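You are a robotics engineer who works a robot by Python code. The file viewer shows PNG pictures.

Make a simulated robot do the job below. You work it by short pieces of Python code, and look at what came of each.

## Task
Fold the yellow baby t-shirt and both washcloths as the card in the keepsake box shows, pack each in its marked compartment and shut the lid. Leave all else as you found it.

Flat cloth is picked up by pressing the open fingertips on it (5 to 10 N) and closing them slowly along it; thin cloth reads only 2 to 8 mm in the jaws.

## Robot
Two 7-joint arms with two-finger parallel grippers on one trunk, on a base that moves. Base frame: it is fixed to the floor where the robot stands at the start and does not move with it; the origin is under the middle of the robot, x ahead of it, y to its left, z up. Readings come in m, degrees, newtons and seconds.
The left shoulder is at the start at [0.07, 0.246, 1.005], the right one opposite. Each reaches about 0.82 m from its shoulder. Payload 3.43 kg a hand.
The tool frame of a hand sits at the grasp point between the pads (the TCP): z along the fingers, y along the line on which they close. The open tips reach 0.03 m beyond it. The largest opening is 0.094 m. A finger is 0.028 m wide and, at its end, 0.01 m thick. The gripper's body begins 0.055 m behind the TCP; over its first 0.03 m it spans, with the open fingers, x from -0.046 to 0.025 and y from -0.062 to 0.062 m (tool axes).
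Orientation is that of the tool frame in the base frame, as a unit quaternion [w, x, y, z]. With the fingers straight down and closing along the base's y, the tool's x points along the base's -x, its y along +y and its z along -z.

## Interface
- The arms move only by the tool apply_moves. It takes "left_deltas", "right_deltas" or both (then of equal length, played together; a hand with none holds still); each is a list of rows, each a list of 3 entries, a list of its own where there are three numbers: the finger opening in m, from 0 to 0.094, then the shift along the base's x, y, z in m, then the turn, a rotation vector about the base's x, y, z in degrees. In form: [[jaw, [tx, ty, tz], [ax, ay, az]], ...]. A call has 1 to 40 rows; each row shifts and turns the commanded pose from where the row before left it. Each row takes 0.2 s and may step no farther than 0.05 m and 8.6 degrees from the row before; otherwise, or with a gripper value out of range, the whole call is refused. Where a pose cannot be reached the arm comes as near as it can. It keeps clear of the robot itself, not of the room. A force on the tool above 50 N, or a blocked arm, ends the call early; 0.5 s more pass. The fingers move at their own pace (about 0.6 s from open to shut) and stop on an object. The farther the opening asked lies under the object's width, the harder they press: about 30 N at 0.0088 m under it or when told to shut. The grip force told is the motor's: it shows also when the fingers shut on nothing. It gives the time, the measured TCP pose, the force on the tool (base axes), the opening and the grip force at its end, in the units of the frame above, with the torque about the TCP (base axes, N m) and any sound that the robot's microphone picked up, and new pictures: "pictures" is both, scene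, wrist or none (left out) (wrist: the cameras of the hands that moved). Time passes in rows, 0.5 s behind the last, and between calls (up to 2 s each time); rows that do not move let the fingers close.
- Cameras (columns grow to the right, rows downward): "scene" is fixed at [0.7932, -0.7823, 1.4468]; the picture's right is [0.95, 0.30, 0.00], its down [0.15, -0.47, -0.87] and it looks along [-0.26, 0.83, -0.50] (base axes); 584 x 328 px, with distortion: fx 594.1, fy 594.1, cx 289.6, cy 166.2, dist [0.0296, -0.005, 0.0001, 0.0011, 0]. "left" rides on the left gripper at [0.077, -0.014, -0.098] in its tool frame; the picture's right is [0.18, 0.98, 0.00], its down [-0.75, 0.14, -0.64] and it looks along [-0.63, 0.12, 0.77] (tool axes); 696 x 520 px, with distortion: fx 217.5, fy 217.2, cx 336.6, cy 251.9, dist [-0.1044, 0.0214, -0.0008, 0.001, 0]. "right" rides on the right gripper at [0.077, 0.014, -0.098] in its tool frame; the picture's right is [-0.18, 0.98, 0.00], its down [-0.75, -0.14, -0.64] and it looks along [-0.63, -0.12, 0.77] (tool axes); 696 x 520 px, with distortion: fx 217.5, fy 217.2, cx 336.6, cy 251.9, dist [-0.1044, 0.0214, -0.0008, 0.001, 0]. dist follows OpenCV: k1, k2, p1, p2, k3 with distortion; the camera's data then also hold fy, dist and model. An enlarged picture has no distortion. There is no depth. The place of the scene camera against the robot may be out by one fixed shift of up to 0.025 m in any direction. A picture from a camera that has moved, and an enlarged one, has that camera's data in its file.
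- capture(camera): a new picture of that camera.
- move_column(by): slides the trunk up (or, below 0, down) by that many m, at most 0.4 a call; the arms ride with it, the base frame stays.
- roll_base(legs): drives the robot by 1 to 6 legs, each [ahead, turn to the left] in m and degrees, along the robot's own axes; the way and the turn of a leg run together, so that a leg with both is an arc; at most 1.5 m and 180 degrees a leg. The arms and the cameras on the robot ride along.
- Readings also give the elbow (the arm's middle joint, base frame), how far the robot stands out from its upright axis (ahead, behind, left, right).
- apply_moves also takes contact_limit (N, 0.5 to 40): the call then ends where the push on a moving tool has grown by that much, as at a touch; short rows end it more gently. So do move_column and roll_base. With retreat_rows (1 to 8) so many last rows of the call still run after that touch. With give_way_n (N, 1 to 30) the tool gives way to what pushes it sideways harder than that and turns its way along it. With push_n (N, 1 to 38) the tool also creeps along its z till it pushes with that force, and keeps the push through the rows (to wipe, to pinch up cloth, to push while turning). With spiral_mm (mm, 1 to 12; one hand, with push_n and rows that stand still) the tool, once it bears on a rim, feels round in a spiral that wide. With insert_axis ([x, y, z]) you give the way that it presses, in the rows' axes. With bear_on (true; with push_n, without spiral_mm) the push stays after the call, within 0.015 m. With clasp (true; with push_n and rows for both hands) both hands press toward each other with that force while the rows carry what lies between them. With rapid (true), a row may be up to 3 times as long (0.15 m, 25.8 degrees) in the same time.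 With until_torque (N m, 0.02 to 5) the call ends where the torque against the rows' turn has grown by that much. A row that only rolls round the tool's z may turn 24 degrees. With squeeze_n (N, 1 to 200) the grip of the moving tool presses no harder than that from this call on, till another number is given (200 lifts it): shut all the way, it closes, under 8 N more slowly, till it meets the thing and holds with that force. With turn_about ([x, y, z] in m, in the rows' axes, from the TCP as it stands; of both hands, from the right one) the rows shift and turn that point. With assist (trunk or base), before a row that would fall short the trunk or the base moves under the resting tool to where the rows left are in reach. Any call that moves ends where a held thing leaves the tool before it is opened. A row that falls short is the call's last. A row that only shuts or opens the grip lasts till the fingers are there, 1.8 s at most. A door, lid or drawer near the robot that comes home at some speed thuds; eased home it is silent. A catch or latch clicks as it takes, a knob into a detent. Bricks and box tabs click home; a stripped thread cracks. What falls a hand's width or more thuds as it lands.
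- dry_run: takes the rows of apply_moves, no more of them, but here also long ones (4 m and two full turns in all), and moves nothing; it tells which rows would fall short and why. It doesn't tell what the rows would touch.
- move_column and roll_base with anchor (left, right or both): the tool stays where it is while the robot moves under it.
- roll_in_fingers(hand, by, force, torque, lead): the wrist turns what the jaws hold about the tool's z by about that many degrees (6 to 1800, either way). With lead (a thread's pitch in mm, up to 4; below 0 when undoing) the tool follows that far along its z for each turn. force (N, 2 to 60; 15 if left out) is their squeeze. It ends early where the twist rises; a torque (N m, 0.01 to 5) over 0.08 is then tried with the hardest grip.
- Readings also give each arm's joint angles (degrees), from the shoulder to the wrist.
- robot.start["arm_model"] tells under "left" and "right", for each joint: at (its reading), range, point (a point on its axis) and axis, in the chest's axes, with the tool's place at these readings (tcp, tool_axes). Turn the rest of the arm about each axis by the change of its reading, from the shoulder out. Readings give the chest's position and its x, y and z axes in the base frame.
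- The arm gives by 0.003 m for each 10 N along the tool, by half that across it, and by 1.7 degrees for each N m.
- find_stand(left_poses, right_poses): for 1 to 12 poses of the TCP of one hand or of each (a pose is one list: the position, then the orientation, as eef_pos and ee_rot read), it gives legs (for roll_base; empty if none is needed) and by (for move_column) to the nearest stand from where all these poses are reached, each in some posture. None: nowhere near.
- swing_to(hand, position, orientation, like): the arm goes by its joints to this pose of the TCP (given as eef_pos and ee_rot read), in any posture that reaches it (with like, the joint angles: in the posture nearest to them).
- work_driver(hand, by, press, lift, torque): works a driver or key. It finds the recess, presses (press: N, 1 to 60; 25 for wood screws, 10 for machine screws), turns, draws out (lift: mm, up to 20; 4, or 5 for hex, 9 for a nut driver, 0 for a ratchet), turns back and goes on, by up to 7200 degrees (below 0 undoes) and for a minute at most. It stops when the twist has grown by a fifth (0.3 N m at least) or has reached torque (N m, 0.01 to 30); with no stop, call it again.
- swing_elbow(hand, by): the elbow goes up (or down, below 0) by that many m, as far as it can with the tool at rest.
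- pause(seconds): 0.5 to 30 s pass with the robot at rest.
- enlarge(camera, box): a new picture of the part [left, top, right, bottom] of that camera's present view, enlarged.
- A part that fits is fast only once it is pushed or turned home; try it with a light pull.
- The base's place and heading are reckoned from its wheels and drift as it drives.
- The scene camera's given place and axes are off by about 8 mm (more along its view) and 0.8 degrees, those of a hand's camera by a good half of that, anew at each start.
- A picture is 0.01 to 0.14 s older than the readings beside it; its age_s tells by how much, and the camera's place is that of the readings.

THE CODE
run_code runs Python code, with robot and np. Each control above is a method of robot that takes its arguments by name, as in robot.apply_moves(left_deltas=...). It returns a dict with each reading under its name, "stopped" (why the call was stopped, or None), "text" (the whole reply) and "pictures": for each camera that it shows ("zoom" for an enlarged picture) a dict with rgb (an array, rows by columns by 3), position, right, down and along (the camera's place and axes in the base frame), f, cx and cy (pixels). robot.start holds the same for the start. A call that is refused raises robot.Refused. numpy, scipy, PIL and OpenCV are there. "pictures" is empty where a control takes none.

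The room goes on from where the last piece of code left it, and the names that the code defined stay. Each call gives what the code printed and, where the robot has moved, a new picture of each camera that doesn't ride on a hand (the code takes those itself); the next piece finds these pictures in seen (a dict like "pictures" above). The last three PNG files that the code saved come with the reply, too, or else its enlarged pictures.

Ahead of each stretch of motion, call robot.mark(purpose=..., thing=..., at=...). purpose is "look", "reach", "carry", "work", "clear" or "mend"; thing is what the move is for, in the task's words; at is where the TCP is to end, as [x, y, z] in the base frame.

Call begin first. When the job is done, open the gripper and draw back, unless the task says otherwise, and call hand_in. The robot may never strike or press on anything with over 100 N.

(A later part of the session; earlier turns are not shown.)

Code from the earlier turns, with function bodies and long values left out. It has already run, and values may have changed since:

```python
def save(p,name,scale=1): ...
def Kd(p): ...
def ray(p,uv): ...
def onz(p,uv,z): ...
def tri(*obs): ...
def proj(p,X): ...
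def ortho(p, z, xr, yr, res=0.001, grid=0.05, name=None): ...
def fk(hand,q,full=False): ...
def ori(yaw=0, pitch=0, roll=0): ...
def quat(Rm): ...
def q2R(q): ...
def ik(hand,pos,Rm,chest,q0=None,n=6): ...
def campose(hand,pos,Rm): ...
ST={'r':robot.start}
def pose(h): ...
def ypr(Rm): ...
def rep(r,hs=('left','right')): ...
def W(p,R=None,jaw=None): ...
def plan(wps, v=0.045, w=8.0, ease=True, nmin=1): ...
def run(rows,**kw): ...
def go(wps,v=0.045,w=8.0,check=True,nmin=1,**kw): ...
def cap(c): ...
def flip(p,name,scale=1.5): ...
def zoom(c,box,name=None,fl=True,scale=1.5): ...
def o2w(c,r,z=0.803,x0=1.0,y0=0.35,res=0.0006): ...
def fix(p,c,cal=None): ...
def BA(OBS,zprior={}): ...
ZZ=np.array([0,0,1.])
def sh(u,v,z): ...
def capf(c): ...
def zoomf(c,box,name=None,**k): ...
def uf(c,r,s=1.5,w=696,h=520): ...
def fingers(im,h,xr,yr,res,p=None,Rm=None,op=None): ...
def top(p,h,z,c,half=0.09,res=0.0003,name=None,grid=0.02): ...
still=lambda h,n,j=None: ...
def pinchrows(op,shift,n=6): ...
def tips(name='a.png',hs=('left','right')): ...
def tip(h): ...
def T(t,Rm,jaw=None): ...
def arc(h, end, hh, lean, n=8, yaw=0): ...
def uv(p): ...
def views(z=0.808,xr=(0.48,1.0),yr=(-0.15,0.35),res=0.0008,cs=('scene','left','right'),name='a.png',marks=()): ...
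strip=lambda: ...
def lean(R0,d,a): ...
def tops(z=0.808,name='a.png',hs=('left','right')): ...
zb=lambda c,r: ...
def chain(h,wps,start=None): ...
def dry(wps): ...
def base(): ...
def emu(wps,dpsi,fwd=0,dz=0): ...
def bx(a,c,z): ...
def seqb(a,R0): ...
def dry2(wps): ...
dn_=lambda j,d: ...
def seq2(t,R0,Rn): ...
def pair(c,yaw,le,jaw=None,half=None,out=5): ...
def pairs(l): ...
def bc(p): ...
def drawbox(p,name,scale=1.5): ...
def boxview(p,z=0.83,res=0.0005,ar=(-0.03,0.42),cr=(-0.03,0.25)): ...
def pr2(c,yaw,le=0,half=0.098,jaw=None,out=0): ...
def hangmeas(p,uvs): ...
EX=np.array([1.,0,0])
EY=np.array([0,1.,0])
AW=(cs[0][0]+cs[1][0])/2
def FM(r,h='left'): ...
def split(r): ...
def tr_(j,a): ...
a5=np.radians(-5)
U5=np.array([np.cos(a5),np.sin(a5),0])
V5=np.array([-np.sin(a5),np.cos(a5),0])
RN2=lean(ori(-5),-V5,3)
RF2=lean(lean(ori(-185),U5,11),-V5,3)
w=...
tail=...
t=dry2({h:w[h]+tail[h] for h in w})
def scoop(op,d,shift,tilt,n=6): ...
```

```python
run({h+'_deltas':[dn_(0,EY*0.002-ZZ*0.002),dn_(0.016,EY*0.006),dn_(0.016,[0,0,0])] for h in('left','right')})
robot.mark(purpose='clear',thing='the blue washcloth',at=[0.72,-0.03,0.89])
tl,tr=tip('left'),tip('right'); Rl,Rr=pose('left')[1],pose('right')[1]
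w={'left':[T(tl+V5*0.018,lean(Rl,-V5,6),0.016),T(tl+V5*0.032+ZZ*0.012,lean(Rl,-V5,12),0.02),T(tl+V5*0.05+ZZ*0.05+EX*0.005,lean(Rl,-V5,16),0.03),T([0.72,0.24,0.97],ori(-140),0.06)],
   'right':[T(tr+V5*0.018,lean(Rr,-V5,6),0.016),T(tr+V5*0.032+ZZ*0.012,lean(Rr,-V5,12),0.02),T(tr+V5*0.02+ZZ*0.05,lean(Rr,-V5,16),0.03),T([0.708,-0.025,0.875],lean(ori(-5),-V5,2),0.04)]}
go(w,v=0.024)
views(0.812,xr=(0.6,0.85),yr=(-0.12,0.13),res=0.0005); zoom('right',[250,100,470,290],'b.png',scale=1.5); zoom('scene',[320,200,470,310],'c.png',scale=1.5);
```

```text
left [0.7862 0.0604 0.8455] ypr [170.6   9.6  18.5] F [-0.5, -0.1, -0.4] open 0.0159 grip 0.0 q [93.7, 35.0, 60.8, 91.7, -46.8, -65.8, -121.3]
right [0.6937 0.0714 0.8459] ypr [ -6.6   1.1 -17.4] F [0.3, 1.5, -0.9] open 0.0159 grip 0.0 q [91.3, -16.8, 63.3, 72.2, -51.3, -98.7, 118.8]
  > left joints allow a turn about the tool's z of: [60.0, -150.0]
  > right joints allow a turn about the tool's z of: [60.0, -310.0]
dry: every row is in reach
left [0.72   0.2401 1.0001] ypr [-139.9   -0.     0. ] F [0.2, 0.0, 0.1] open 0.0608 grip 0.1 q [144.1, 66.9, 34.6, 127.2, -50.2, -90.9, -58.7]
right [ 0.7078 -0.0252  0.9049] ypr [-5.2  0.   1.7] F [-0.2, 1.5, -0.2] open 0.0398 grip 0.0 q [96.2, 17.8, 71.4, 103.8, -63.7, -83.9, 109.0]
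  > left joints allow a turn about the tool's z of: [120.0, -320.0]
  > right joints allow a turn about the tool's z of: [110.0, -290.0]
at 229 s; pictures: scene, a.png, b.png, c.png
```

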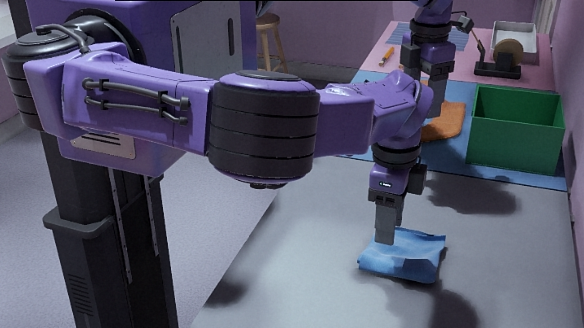

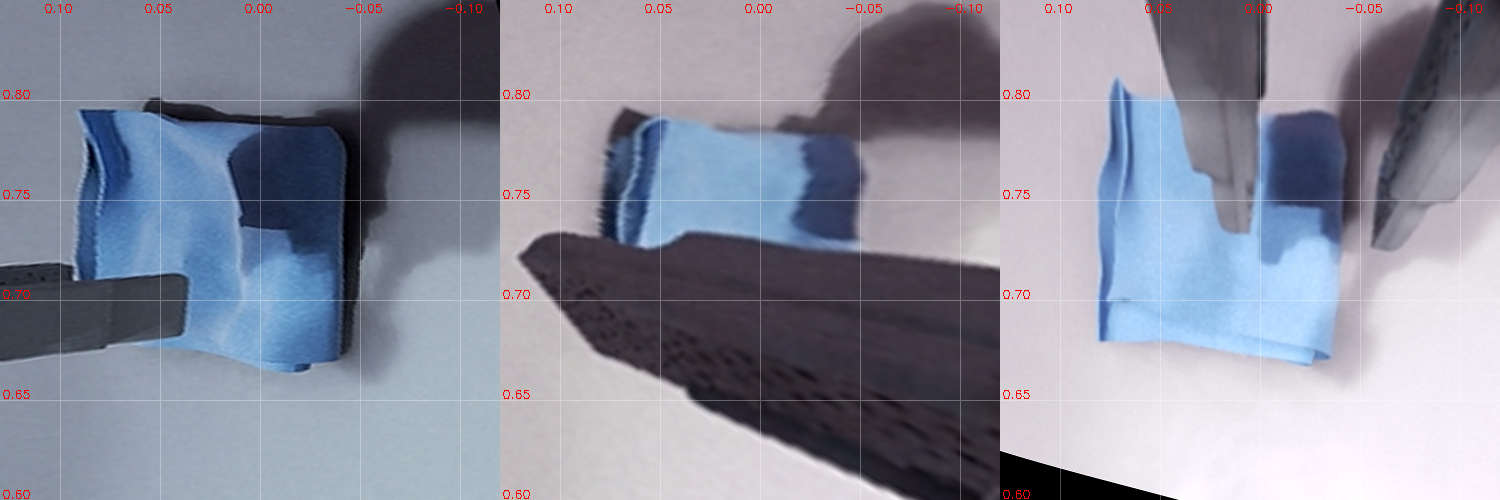

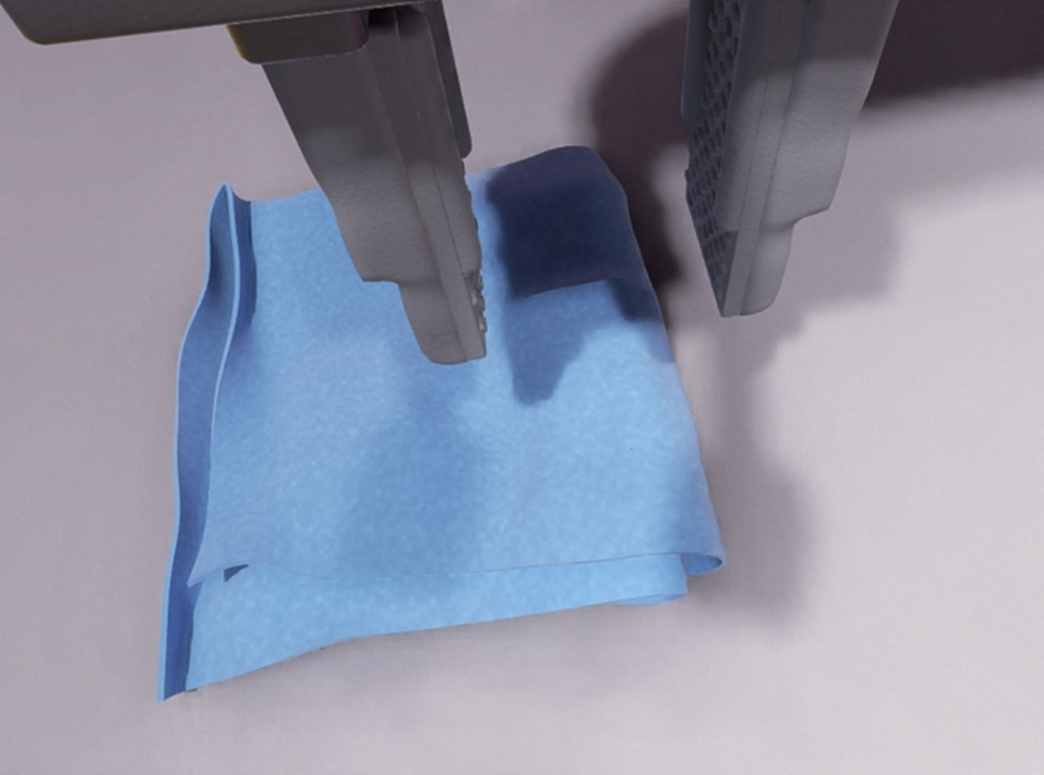

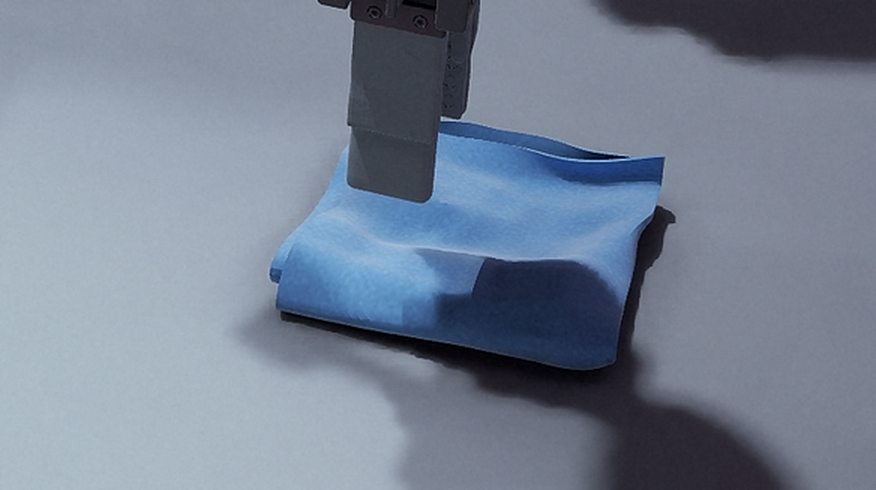

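```python
robot.mark(purpose='reach',thing='the folded blue washcloth',at=[0.729,-0.034,0.834])
RG=lean(ori(-4),-V5,4)
go({'right':[T([0.728,-0.034,0.84],RG,0.043),T([0.729,-0.034,0.809],RG)]},v=0.02)
r=run({'right_deltas':still('right',4)+scoop(0.043,V5,0.016,2)},push_n=7)
zoom('right',[230,100,470,290],'b.png',scale=1.5); zoom('scene',[320,200,470,310],'c.png',scale=1.5);
```

```text
dry: every row is in reach
right [ 0.729  -0.0368  0.8389] ypr [-4.1  0.1  3.9] F [0.4, 1.8, -0.4] open 0.0428 grip 0.0 q [87.3, 18.6, 69.8, 97.5, -73.0, -77.5, 100.8]
  > right joints allow a turn about the tool's z of: [120.0, -270.0]
right [ 0.7301 -0.0209  0.8332] ypr [-4.   0.4  6. ] F [-0.5, -1.5, 5.8] open 0.0094 grip 30.0 q [86.4, 16.8, 69.7, 95.7, -74.3, -74.5, 100.0]
  > right joints allow a turn about the tool's z of: [120.0, -270.0]
at 233 s; pictures: scene, b.png, c.png
```

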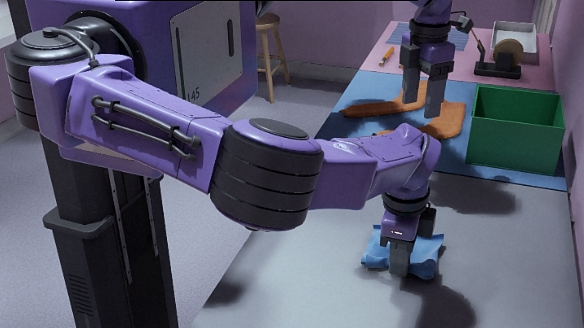

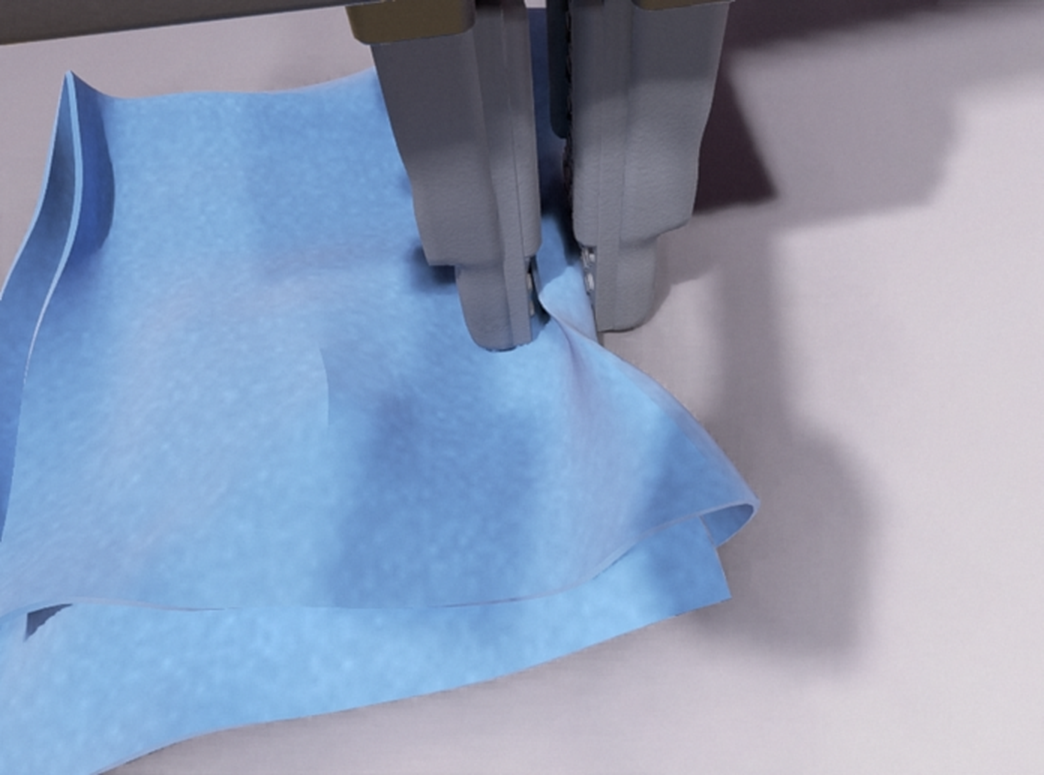

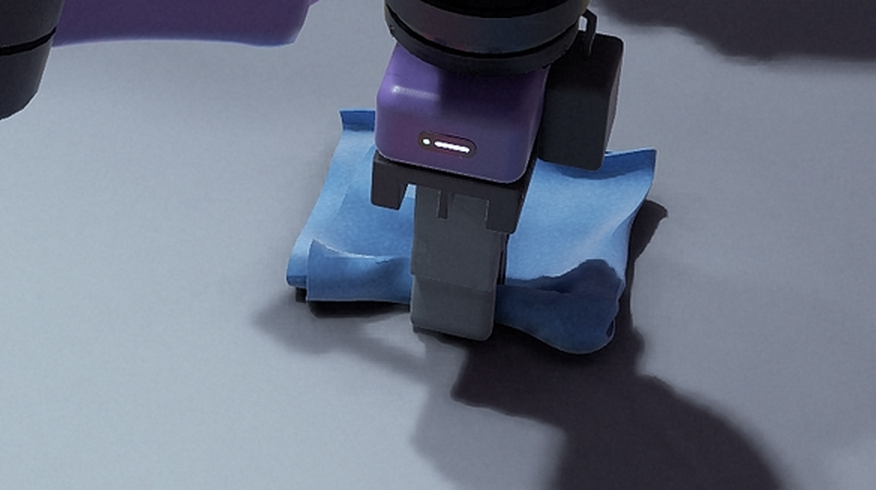

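```python
robot.mark(purpose='carry',thing='the folded blue washcloth',at=bx(AW,0.07,0.87).tolist())
t0=tip('right')
r=go({'right':[T(t0+V5*0.012+ZZ*0.045,ori(-4)),T(t0+V5*0.025+ZZ*0.11,ori(-5)),T([0.755,-0.04,0.97],ori(-7))]},v=0.022)
print(r['right_elbow'])
zoom('right',[230,80,470,290],'b.png',scale=1.5); zoom('scene',[340,100,544,300],'c.png',scale=1.5);
```

```text
dry: every row is in reach
right [ 0.7546 -0.0398  0.9974] ypr [-6.8 -0.1  0.2] F [0.0, 1.4, -1.1] open 0.0088 grip 29.6 q [105.2, 18.2, 76.2, 95.9, -47.3, -95.5, 105.2]
  > right joints allow a turn about the tool's z of: [110.0, -310.0]
[0.613, -0.34, 1.239]
at 237 s; pictures: scene, b.png, c.png
```

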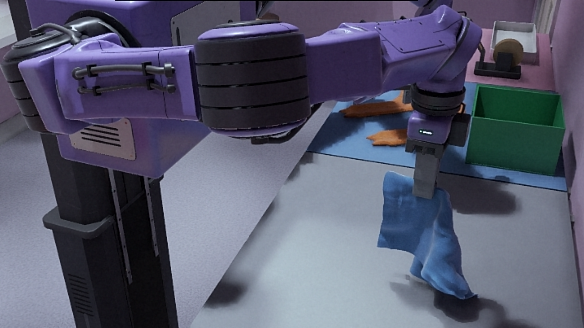

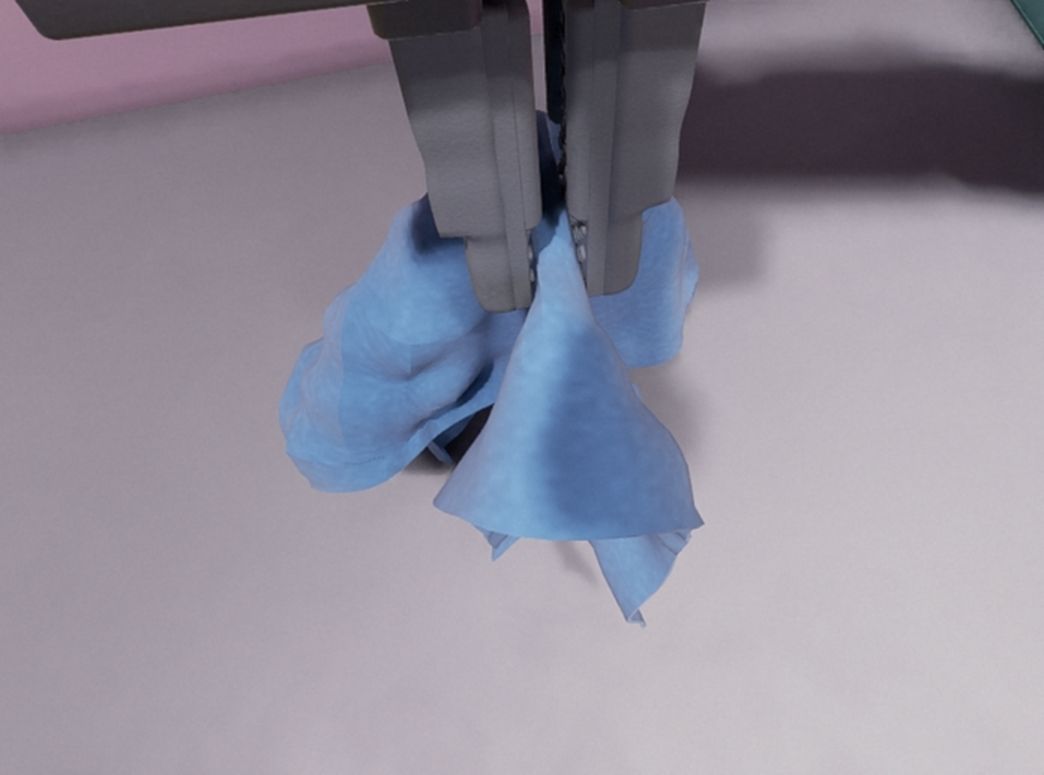

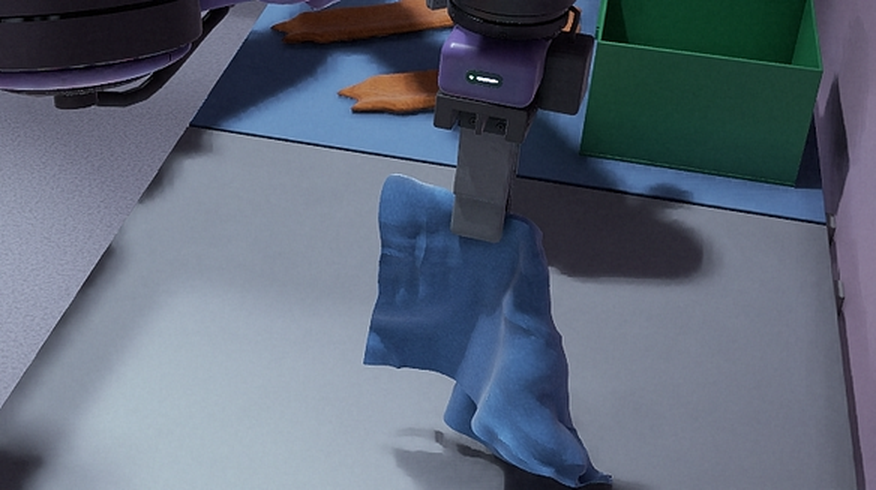

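```python
robot.mark(purpose='mend',thing='the blue washcloth (take a hanging corner)',at=[0.72,0.09,0.99])
RLh=ori(-90,80); print(RLh[:,2],RLh[:,0])
w={'right':[T([0.74,-0.06,1.05],ori(-35)),T([0.72,-0.07,1.11],ori(-90))],'left':[W([0.72,0.19,1.0],ori(-110,35),0.04),W([0.72,0.11,0.995],RLh,0.035)]}
go(w,v=0.03,w=6)
print(ST['r']['right_elbow'],ST['r']['left_elbow'])
save(cap('left'),'a.png',1.5); zoom('right',[200,60,500,290],'b.png',scale=1.5); zoom('scene',[320,60,544,300],'c.png',scale=2);
```

```text
[ 0.     -0.9848 -0.1736] [-0.      0.1736 -0.9848]
dry: every row is in reach
right [ 0.7206 -0.0702  1.1395] ypr [-90.1   0.   -0.2] F [0.4, 1.1, -1.1] open 0.0085 grip 28.9 q [150.5, 12.5, 49.9, 100.0, -7.0, -84.9, 164.1]
left [0.7207 0.1104 0.9948] ypr [-89.7  80.3  -0.4] F [-0.6, 1.0, -1.5] open 0.0369 grip 0.2 q [106.2, 76.3, 46.8, 119.3, 16.8, -48.9, -105.0]
  > left joints allow a turn about the tool's z of: [70.0, -310.0]
  > right joints allow a turn about the tool's z of: [40.0, -360.0]
[0.498, -0.307, 1.412] [0.503, 0.505, 1.177]
at 241 s; pictures: scene, a.png, b.png, c.png
```

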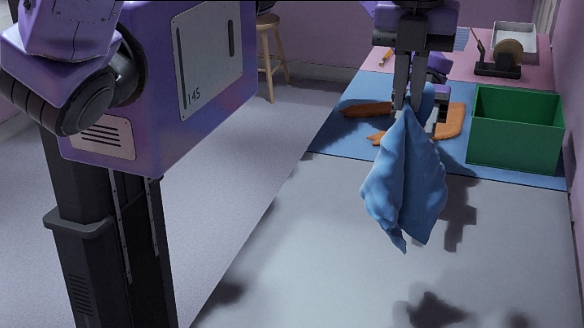

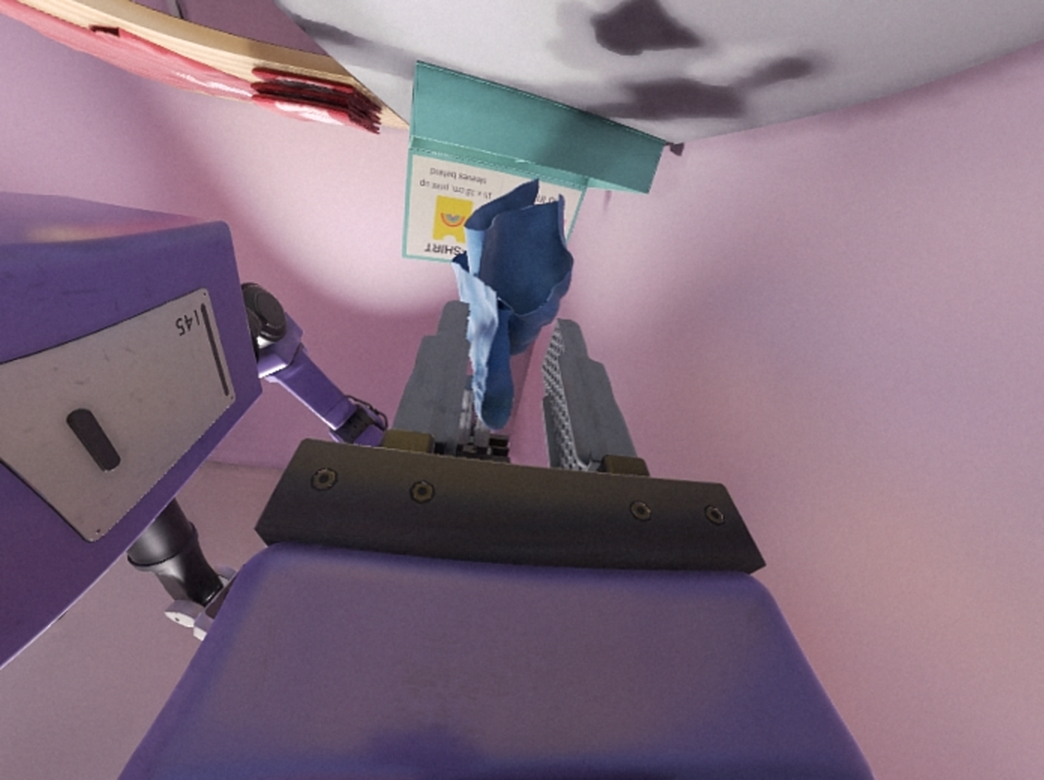

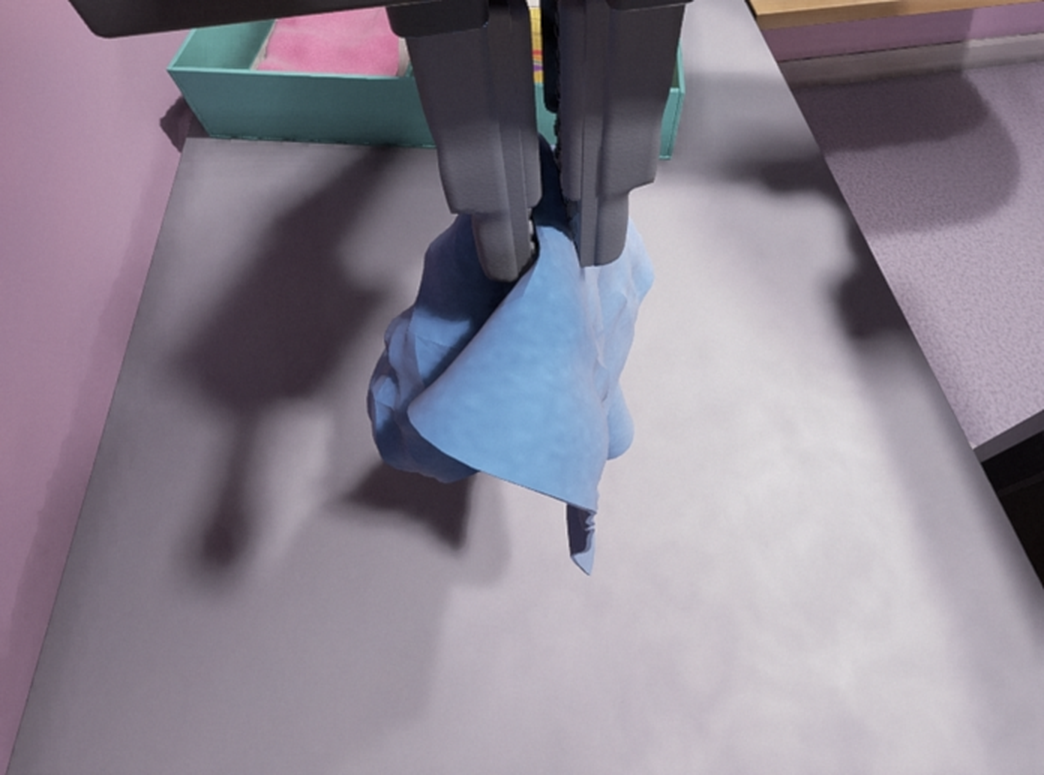

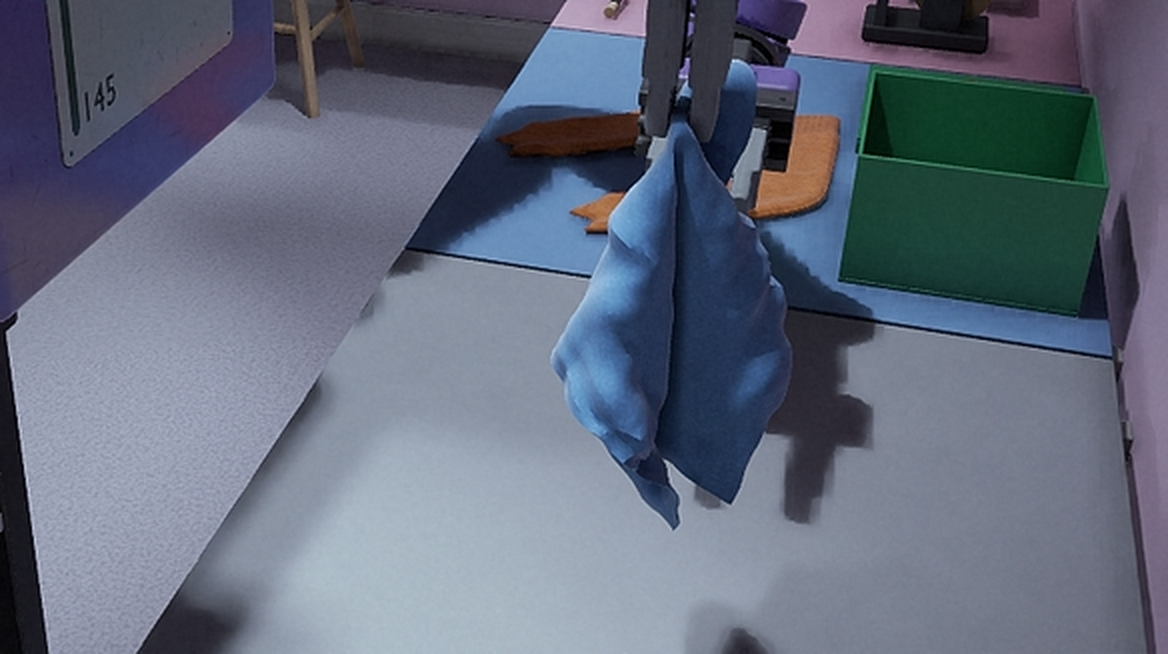

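```python
Za=zoomf('left',[270,105,410,295],'a.png',scale=2); Zr=zoomf('right',[280,100,420,205],'b.png',scale=1.5)
```

```text
at 241 s; pictures: a.png, b.png
```

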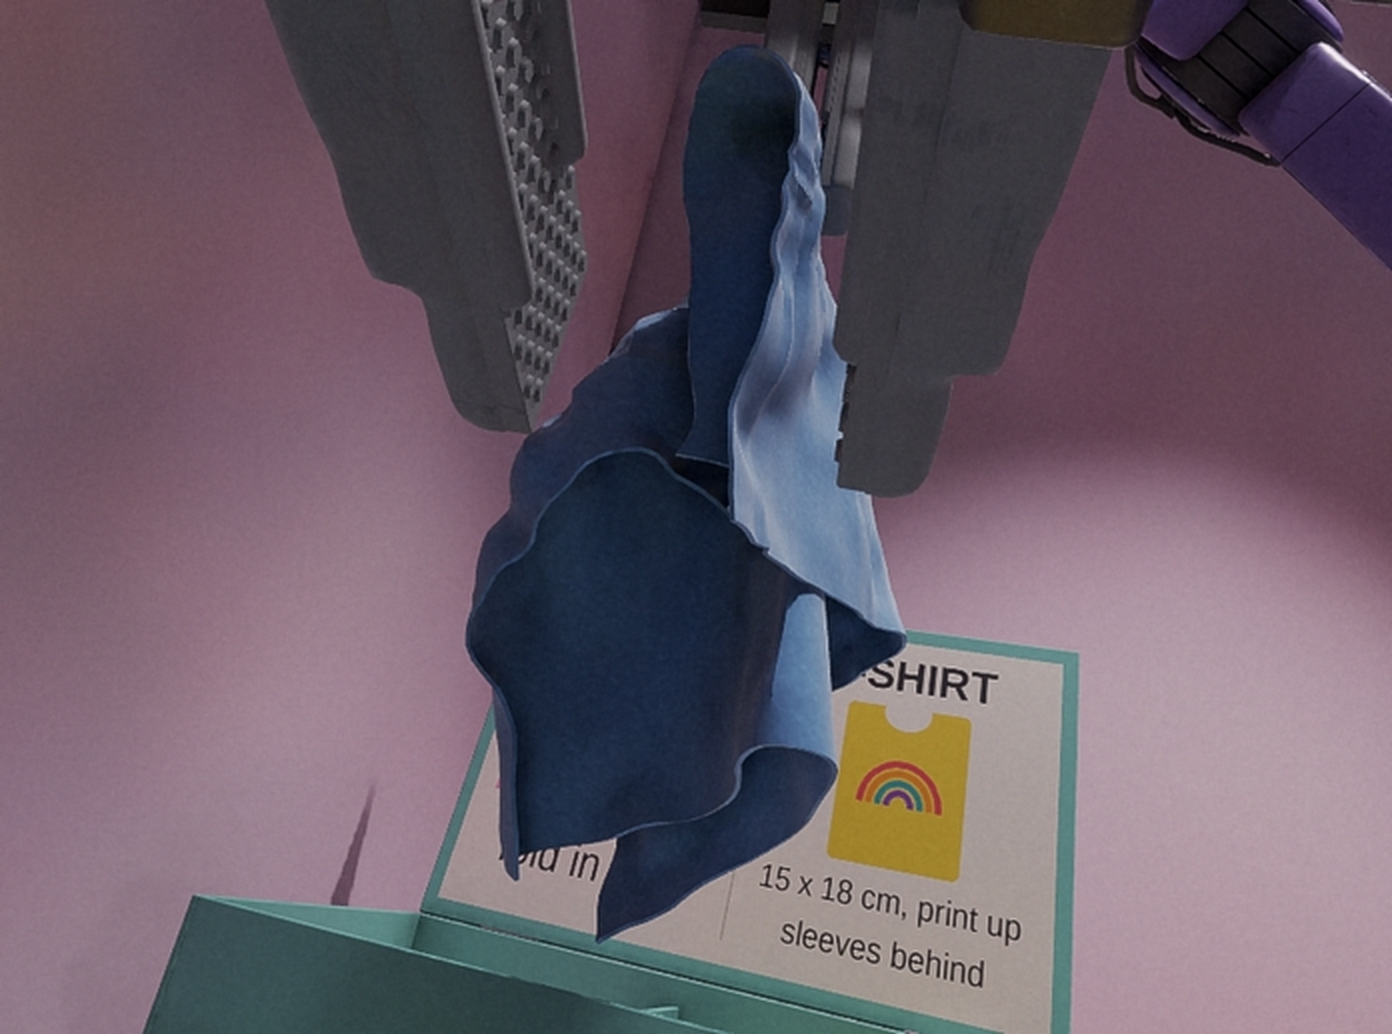

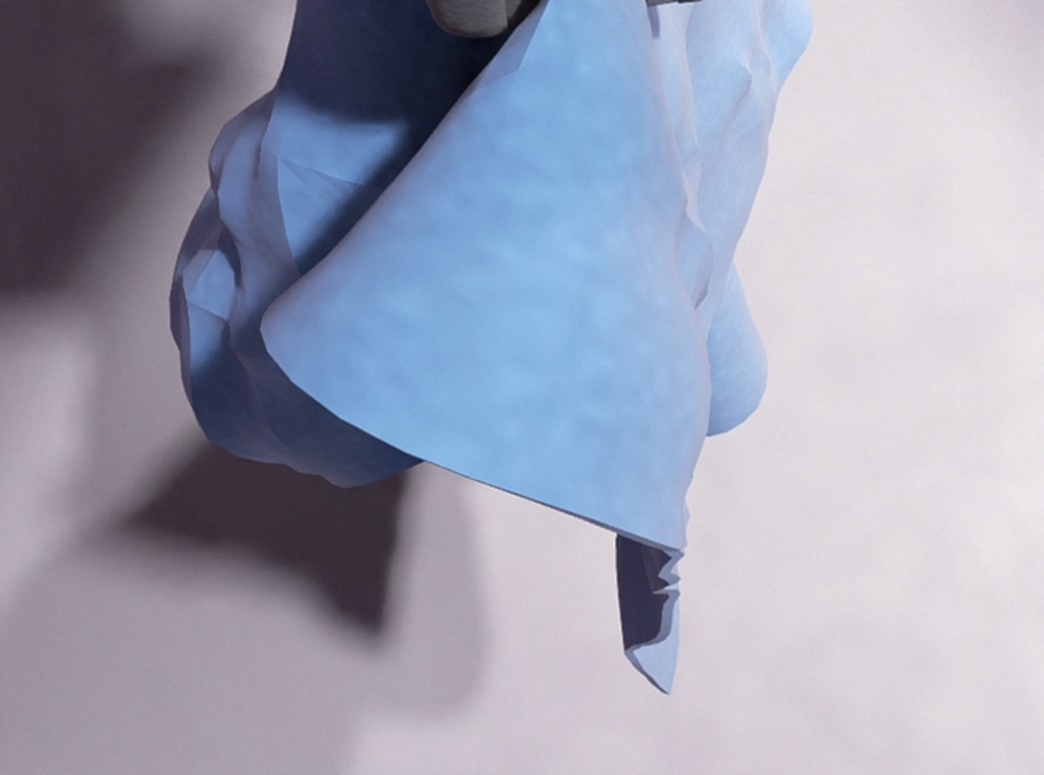

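```python
za=lambda c,r: uf(c,r,2,696,517); zr=lambda c,r: uf(c,r,1.5,696,517)
Bc,e=tri((Za,za(768,550)),(Zr,zr(668,692))); print('B',Bc,e)
print('bulge',tri((Za,za(730,420)),(Zr,zr(626,652))))
print('crimp',tri((Za,za(795,180)),(Zr,zr(668,585))))
Zs2=zoomf('scene',[320,60,544,300])
print('side flute',tri((Za,za(905,640)),(Zs2,(552/2,362/2))), tri((Za,za(905,640)),(Zr,zr(808,40))))
print('C1',tri((Za,za(598,940)),(Zs2,(675/2,528/2)))); print('C2',tri((Za,za(515,880)),(Zs2,(730/2,503/2))))
o,v=ray(Za,za(680,455)); print('A ray',[o+v*(y-o[1])/v[1] for y in(-0.01,-0.03,-0.05,-0.07)])
o,v=ray(Za,za(830,590)); print('side edge ray',[o+v*(y-o[1])/v[1] for y in(-0.03,-0.05,-0.07)])
```

```text
B [ 0.7177 -0.0154  0.9976] [0.0065, 0.0065]
bulge (array([ 0.7268, -0.0179,  1.0251]), [0.0028, 0.0028])
crimp (array([ 0.7226, -0.015 ,  1.0874]), [0.0038, 0.0038])
side flute (array([ 0.6745, -0.1193,  1.0046]), [0.0028, 0.0028]) (array([ 0.6769, -0.1023,  1.0021]), [0.0032, 0.0032])
C1 (array([ 0.7422, -0.1219,  0.9201]), [0.0006, 0.0006])
C2 (array([ 0.7652, -0.1079,  0.9298]), [0.0017, 0.0017])
A ray [array([ 0.7323, -0.01  ,  1.0128]), array([ 0.7347, -0.03  ,  1.0194]), array([ 0.7372, -0.05  ,  1.0259]), array([ 0.7396, -0.07  ,  1.0324])]
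side edge ray [array([ 0.6973, -0.03  ,  0.9955]), array([ 0.6967, -0.05  ,  1.0002]), array([ 0.6961, -0.07  ,  1.0048])]
at 241 s; pictures: 464_zoom.png
```

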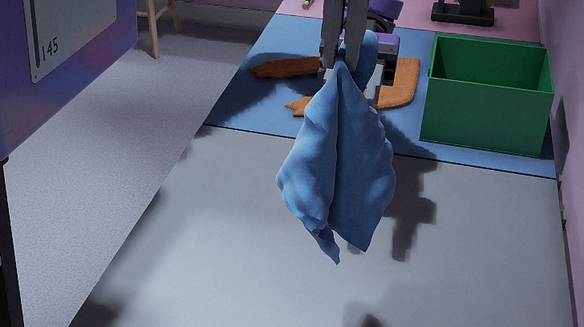

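```python
RLh=ori(-108,85); zt=RLh[:,2]; E0=np.array([0.717,-0.018,1.012])
go({'left':[T(E0-zt*0.05,RLh,0.034),T(E0-zt*0.008,RLh)]},v=0.025)
Za2=zoomf('left',[270,140,410,295],'a.png',scale=1.6); Zr2=zoomf('right',[250,50,450,200],'b.png',scale=1.5)
```

```text
dry: every row is in reach
left [0.7279 0.0174 1.0152] ypr [-110.7   85.     2.9] F [-1.4, 1.9, -1.3] open 0.0339 grip 0.2 q [99.0, 52.2, 56.1, 106.1, 30.2, -61.4, -104.4]
  > left joints allow a turn about the tool's z of: [120.0, -290.0]
at 243 s; pictures: scene, a.png, b.png
```

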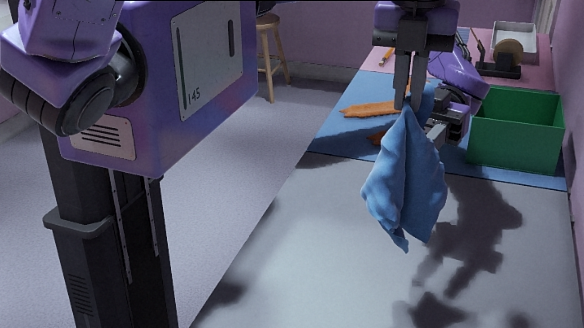

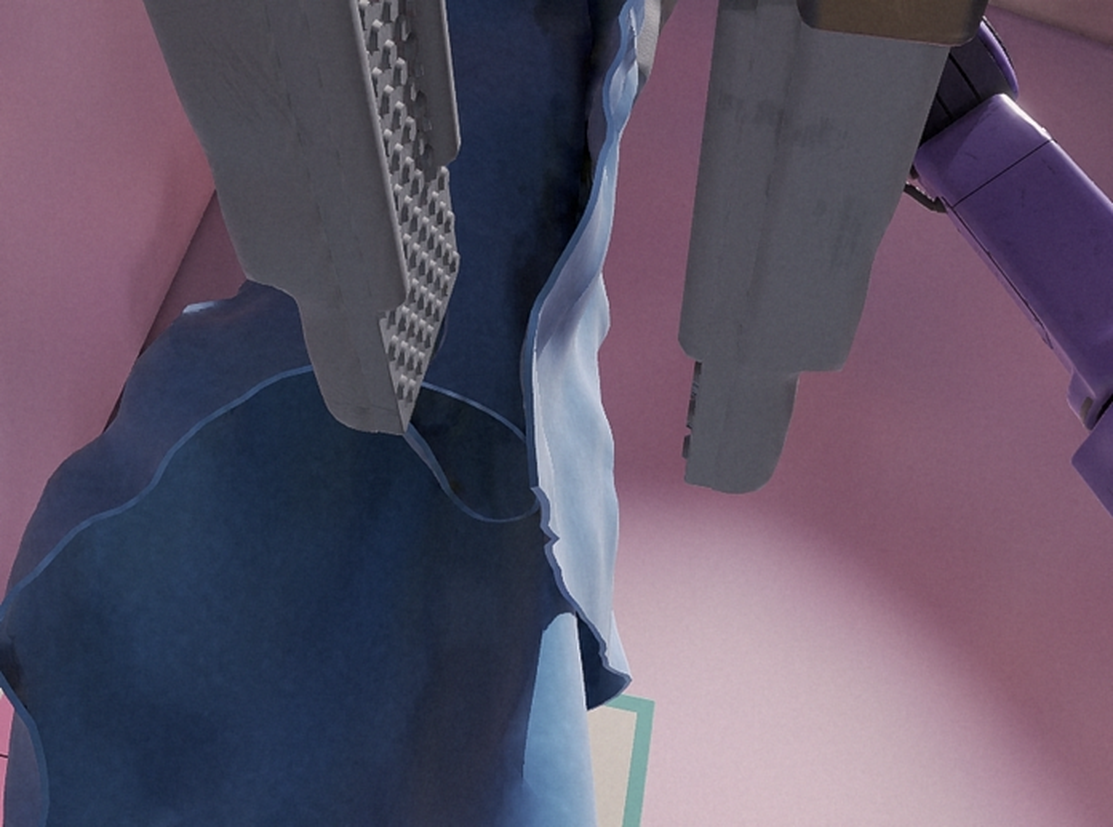

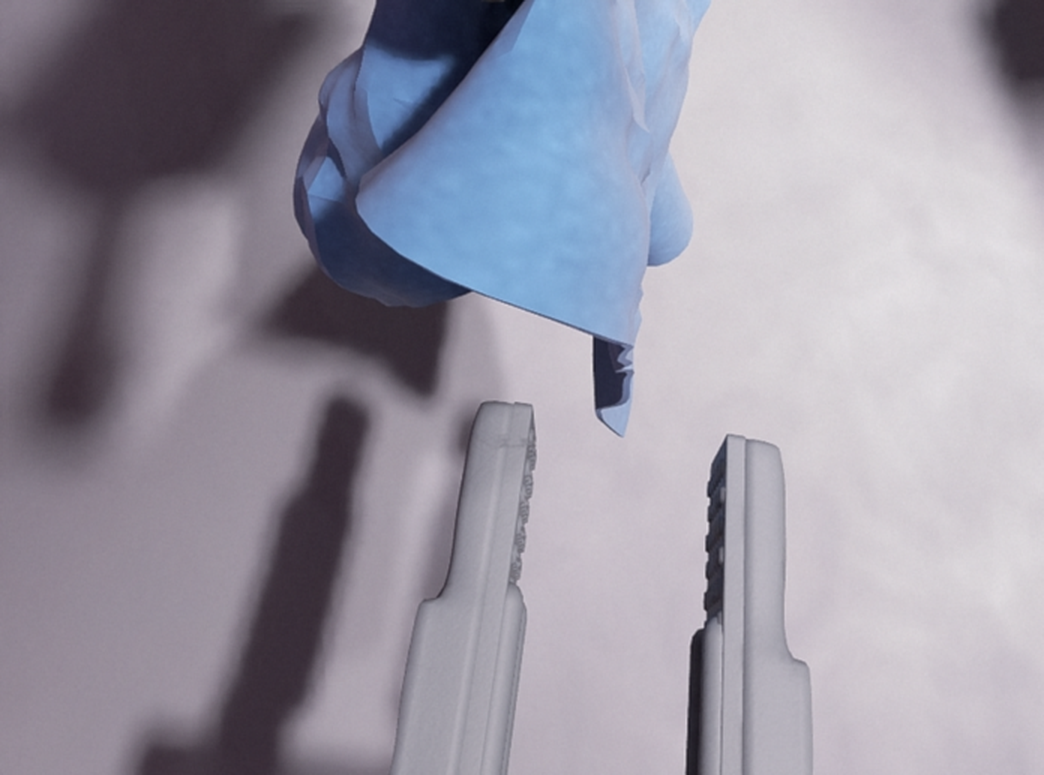

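```python
Bc,e=tri((Za2,uf(535,488,1.6,696,517)),(Zr2,zr(622,435))); print(Bc,e, 'in tool',pose('left')[1].T@(Bc-tip('left')))
tgt=Bc+zt*0.024+ZZ*0.013; t0=tip('left'); print(tgt-t0)
yt=RLh[:,1]; tgt=tgt-yt*((tgt-t0)@yt)*0.5
go({'left':[T(tgt,RLh)]},v=0.012,check=False)
zoom('left',[270,140,410,295],'a.png',scale=1.3)
run({'left_deltas':[dn_(0.015,[0,0,0]),dn_(0,[0,0,0]),dn_(0,[0,0,0])]})
zoom('left',[270,140,410,295],'b.png',scale=1.3); zoom('right',[250,50,450,200],'c.png',scale=1.3);
```

```text
[ 0.7215 -0.0146  1.0022] [0.0027, 0.0027] in tool [0.0101 0.0037 0.0034]
[-0.0046 -0.0263  0.0005]
left [ 0.7218 -0.0079  1.0155] ypr [-111.2   84.9    3.4] F [-1.2, 1.3, -1.3] open 0.0339 grip 0.0 q [97.9, 49.2, 57.5, 106.8, 30.6, -57.0, -106.6]
  > left joints allow a turn about the tool's z of: [120.0, -300.0]
left [ 0.7221 -0.0079  1.0161] ypr [-110.7   84.9    2.4] F [-0.9, 1.3, -1.8] open 0.002 grip 30.0 q [98.0, 48.9, 57.5, 106.4, 30.6, -57.8, -106.1]
  > left joints allow a turn about the tool's z of: [120.0, -300.0]
at 246 s; pictures: scene, a.png, b.png, c.png
```

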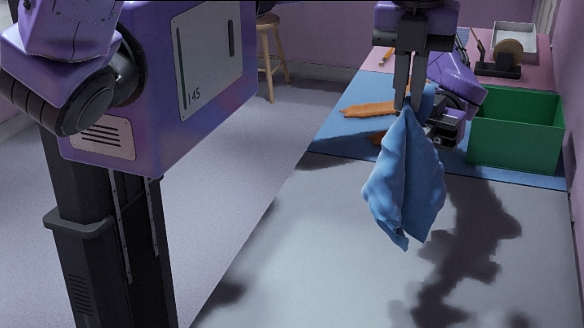

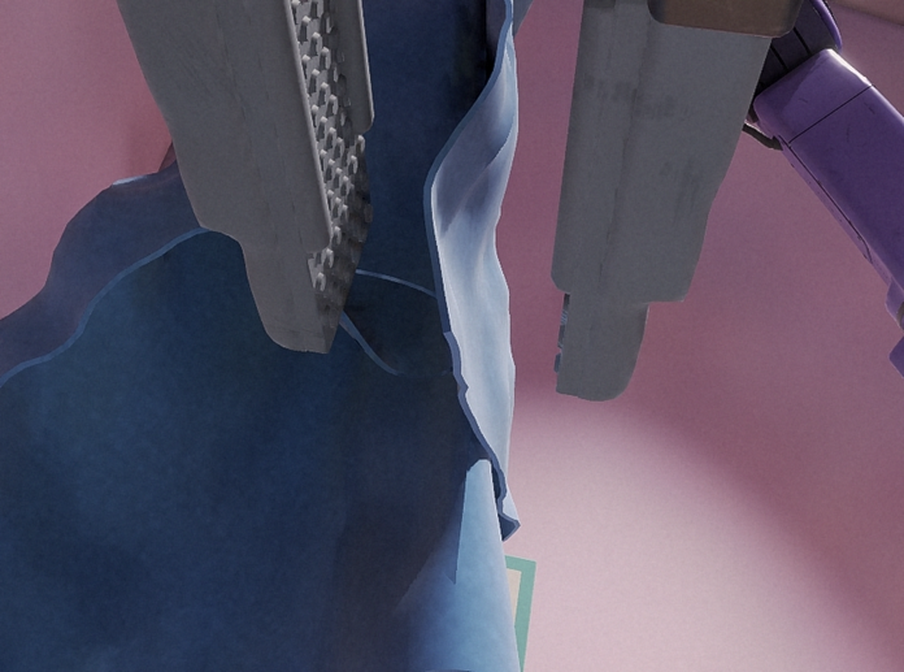

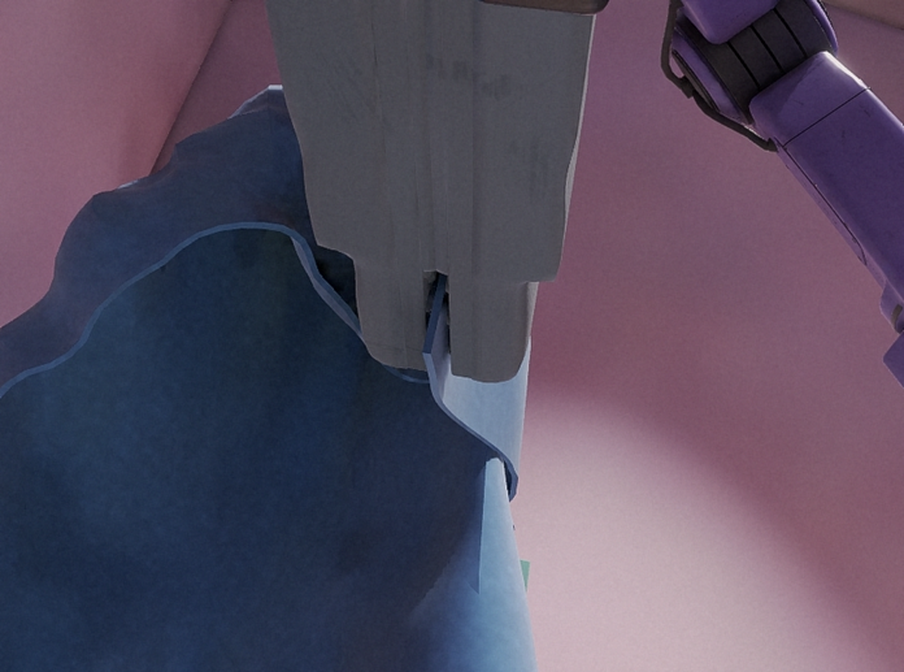

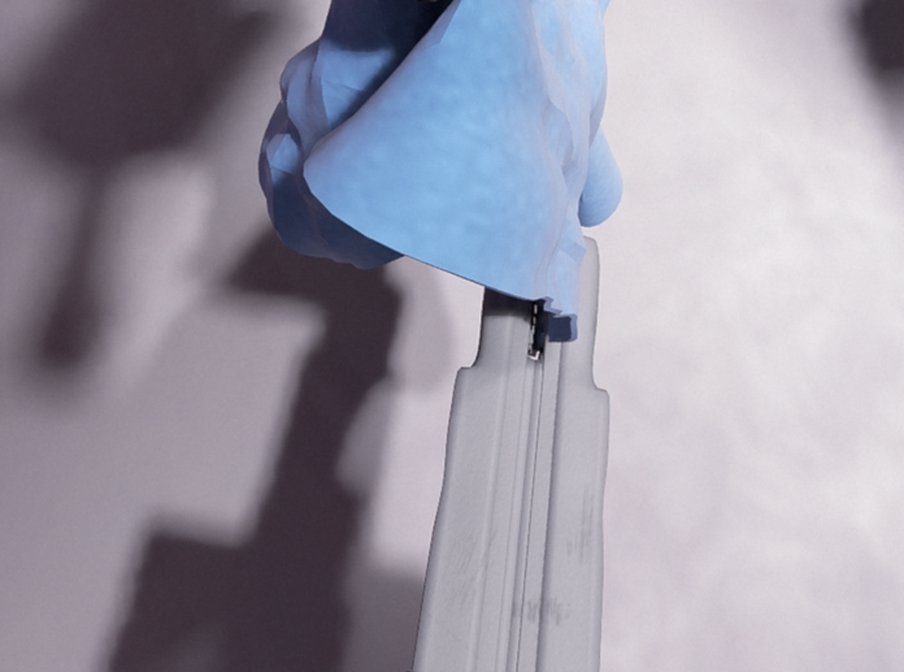

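```python
go({'left':[T([0.722,0.015,1.055],ori(-100,52))]},v=0.025,w=6)
run({'right_deltas':[dn_(0.035,[0,0,0])]*3})
w={'left':[T([0.722,0.04,1.11],ori(-95,30)),T([0.715,0.05,1.16],ori(-90,10)),T([0.71,0.05,1.20],ori(-90,-5))],
   'right':[W([0.72,-0.13,1.17],ori(-60)),W([0.71,-0.17,1.12],ori(10,10)),W([0.70,-0.15,1.03],ori(85,55))]}
go(w,v=0.035,w=8)
print(ST['r']['right_elbow'],ST['r']['left_elbow'])
flip(cap('right'),'a.png',1.5); zoom('left',[200,60,500,290],'b.png',scale=1.5); zoom('scene',[290,0,544,300],'c.png',scale=2);
```

```text
dry: every row is in reach
left [0.7271 0.0382 1.0733] ypr [-99.8  52.2  -0.2] F [-0.8, 0.5, -1.6] open 0.002 grip 29.9 q [141.4, 47.0, 34.7, 119.1, 6.8, -46.3, -72.4]
  > left joints allow a turn about the tool's z of: [140.0, -280.0]
right [ 0.7206 -0.07    1.1393] ypr [-90.2   0.   -0.2] F [0.4, 1.3, 0.2] open 0.0345 grip 0.0 q [150.4, 12.4, 49.8, 99.9, -7.0, -84.8, 164.1]
  > right joints allow a turn about the tool's z of: [40.0, -360.0]
dry: every row is in reach
left [0.7099 0.0479 1.2299] ypr [-90.3  -5.   -0.3] F [-0.2, -0.1, -0.2] open 0.002 grip 30.5 q [156.9, 20.9, 53.8, 97.6, 1.9, -109.2, 3.0]
right [ 0.7001 -0.1502  1.0305] ypr [84.9 54.8  0.1] F [-0.1, -2.3, -1.1] open 0.0345 grip 0.0 q [93.2, 71.7, 81.0, 123.8, -33.8, -53.5, -44.4]
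  > left joints allow a turn about the tool's z of: [230.0, -180.0]
  > right joints allow a turn about the tool's z of: [290.0, -140.0]
[0.438, -0.528, 1.173] [0.52, 0.307, 1.421]
at 256 s; pictures: scene, a.png, b.png, c.png
```

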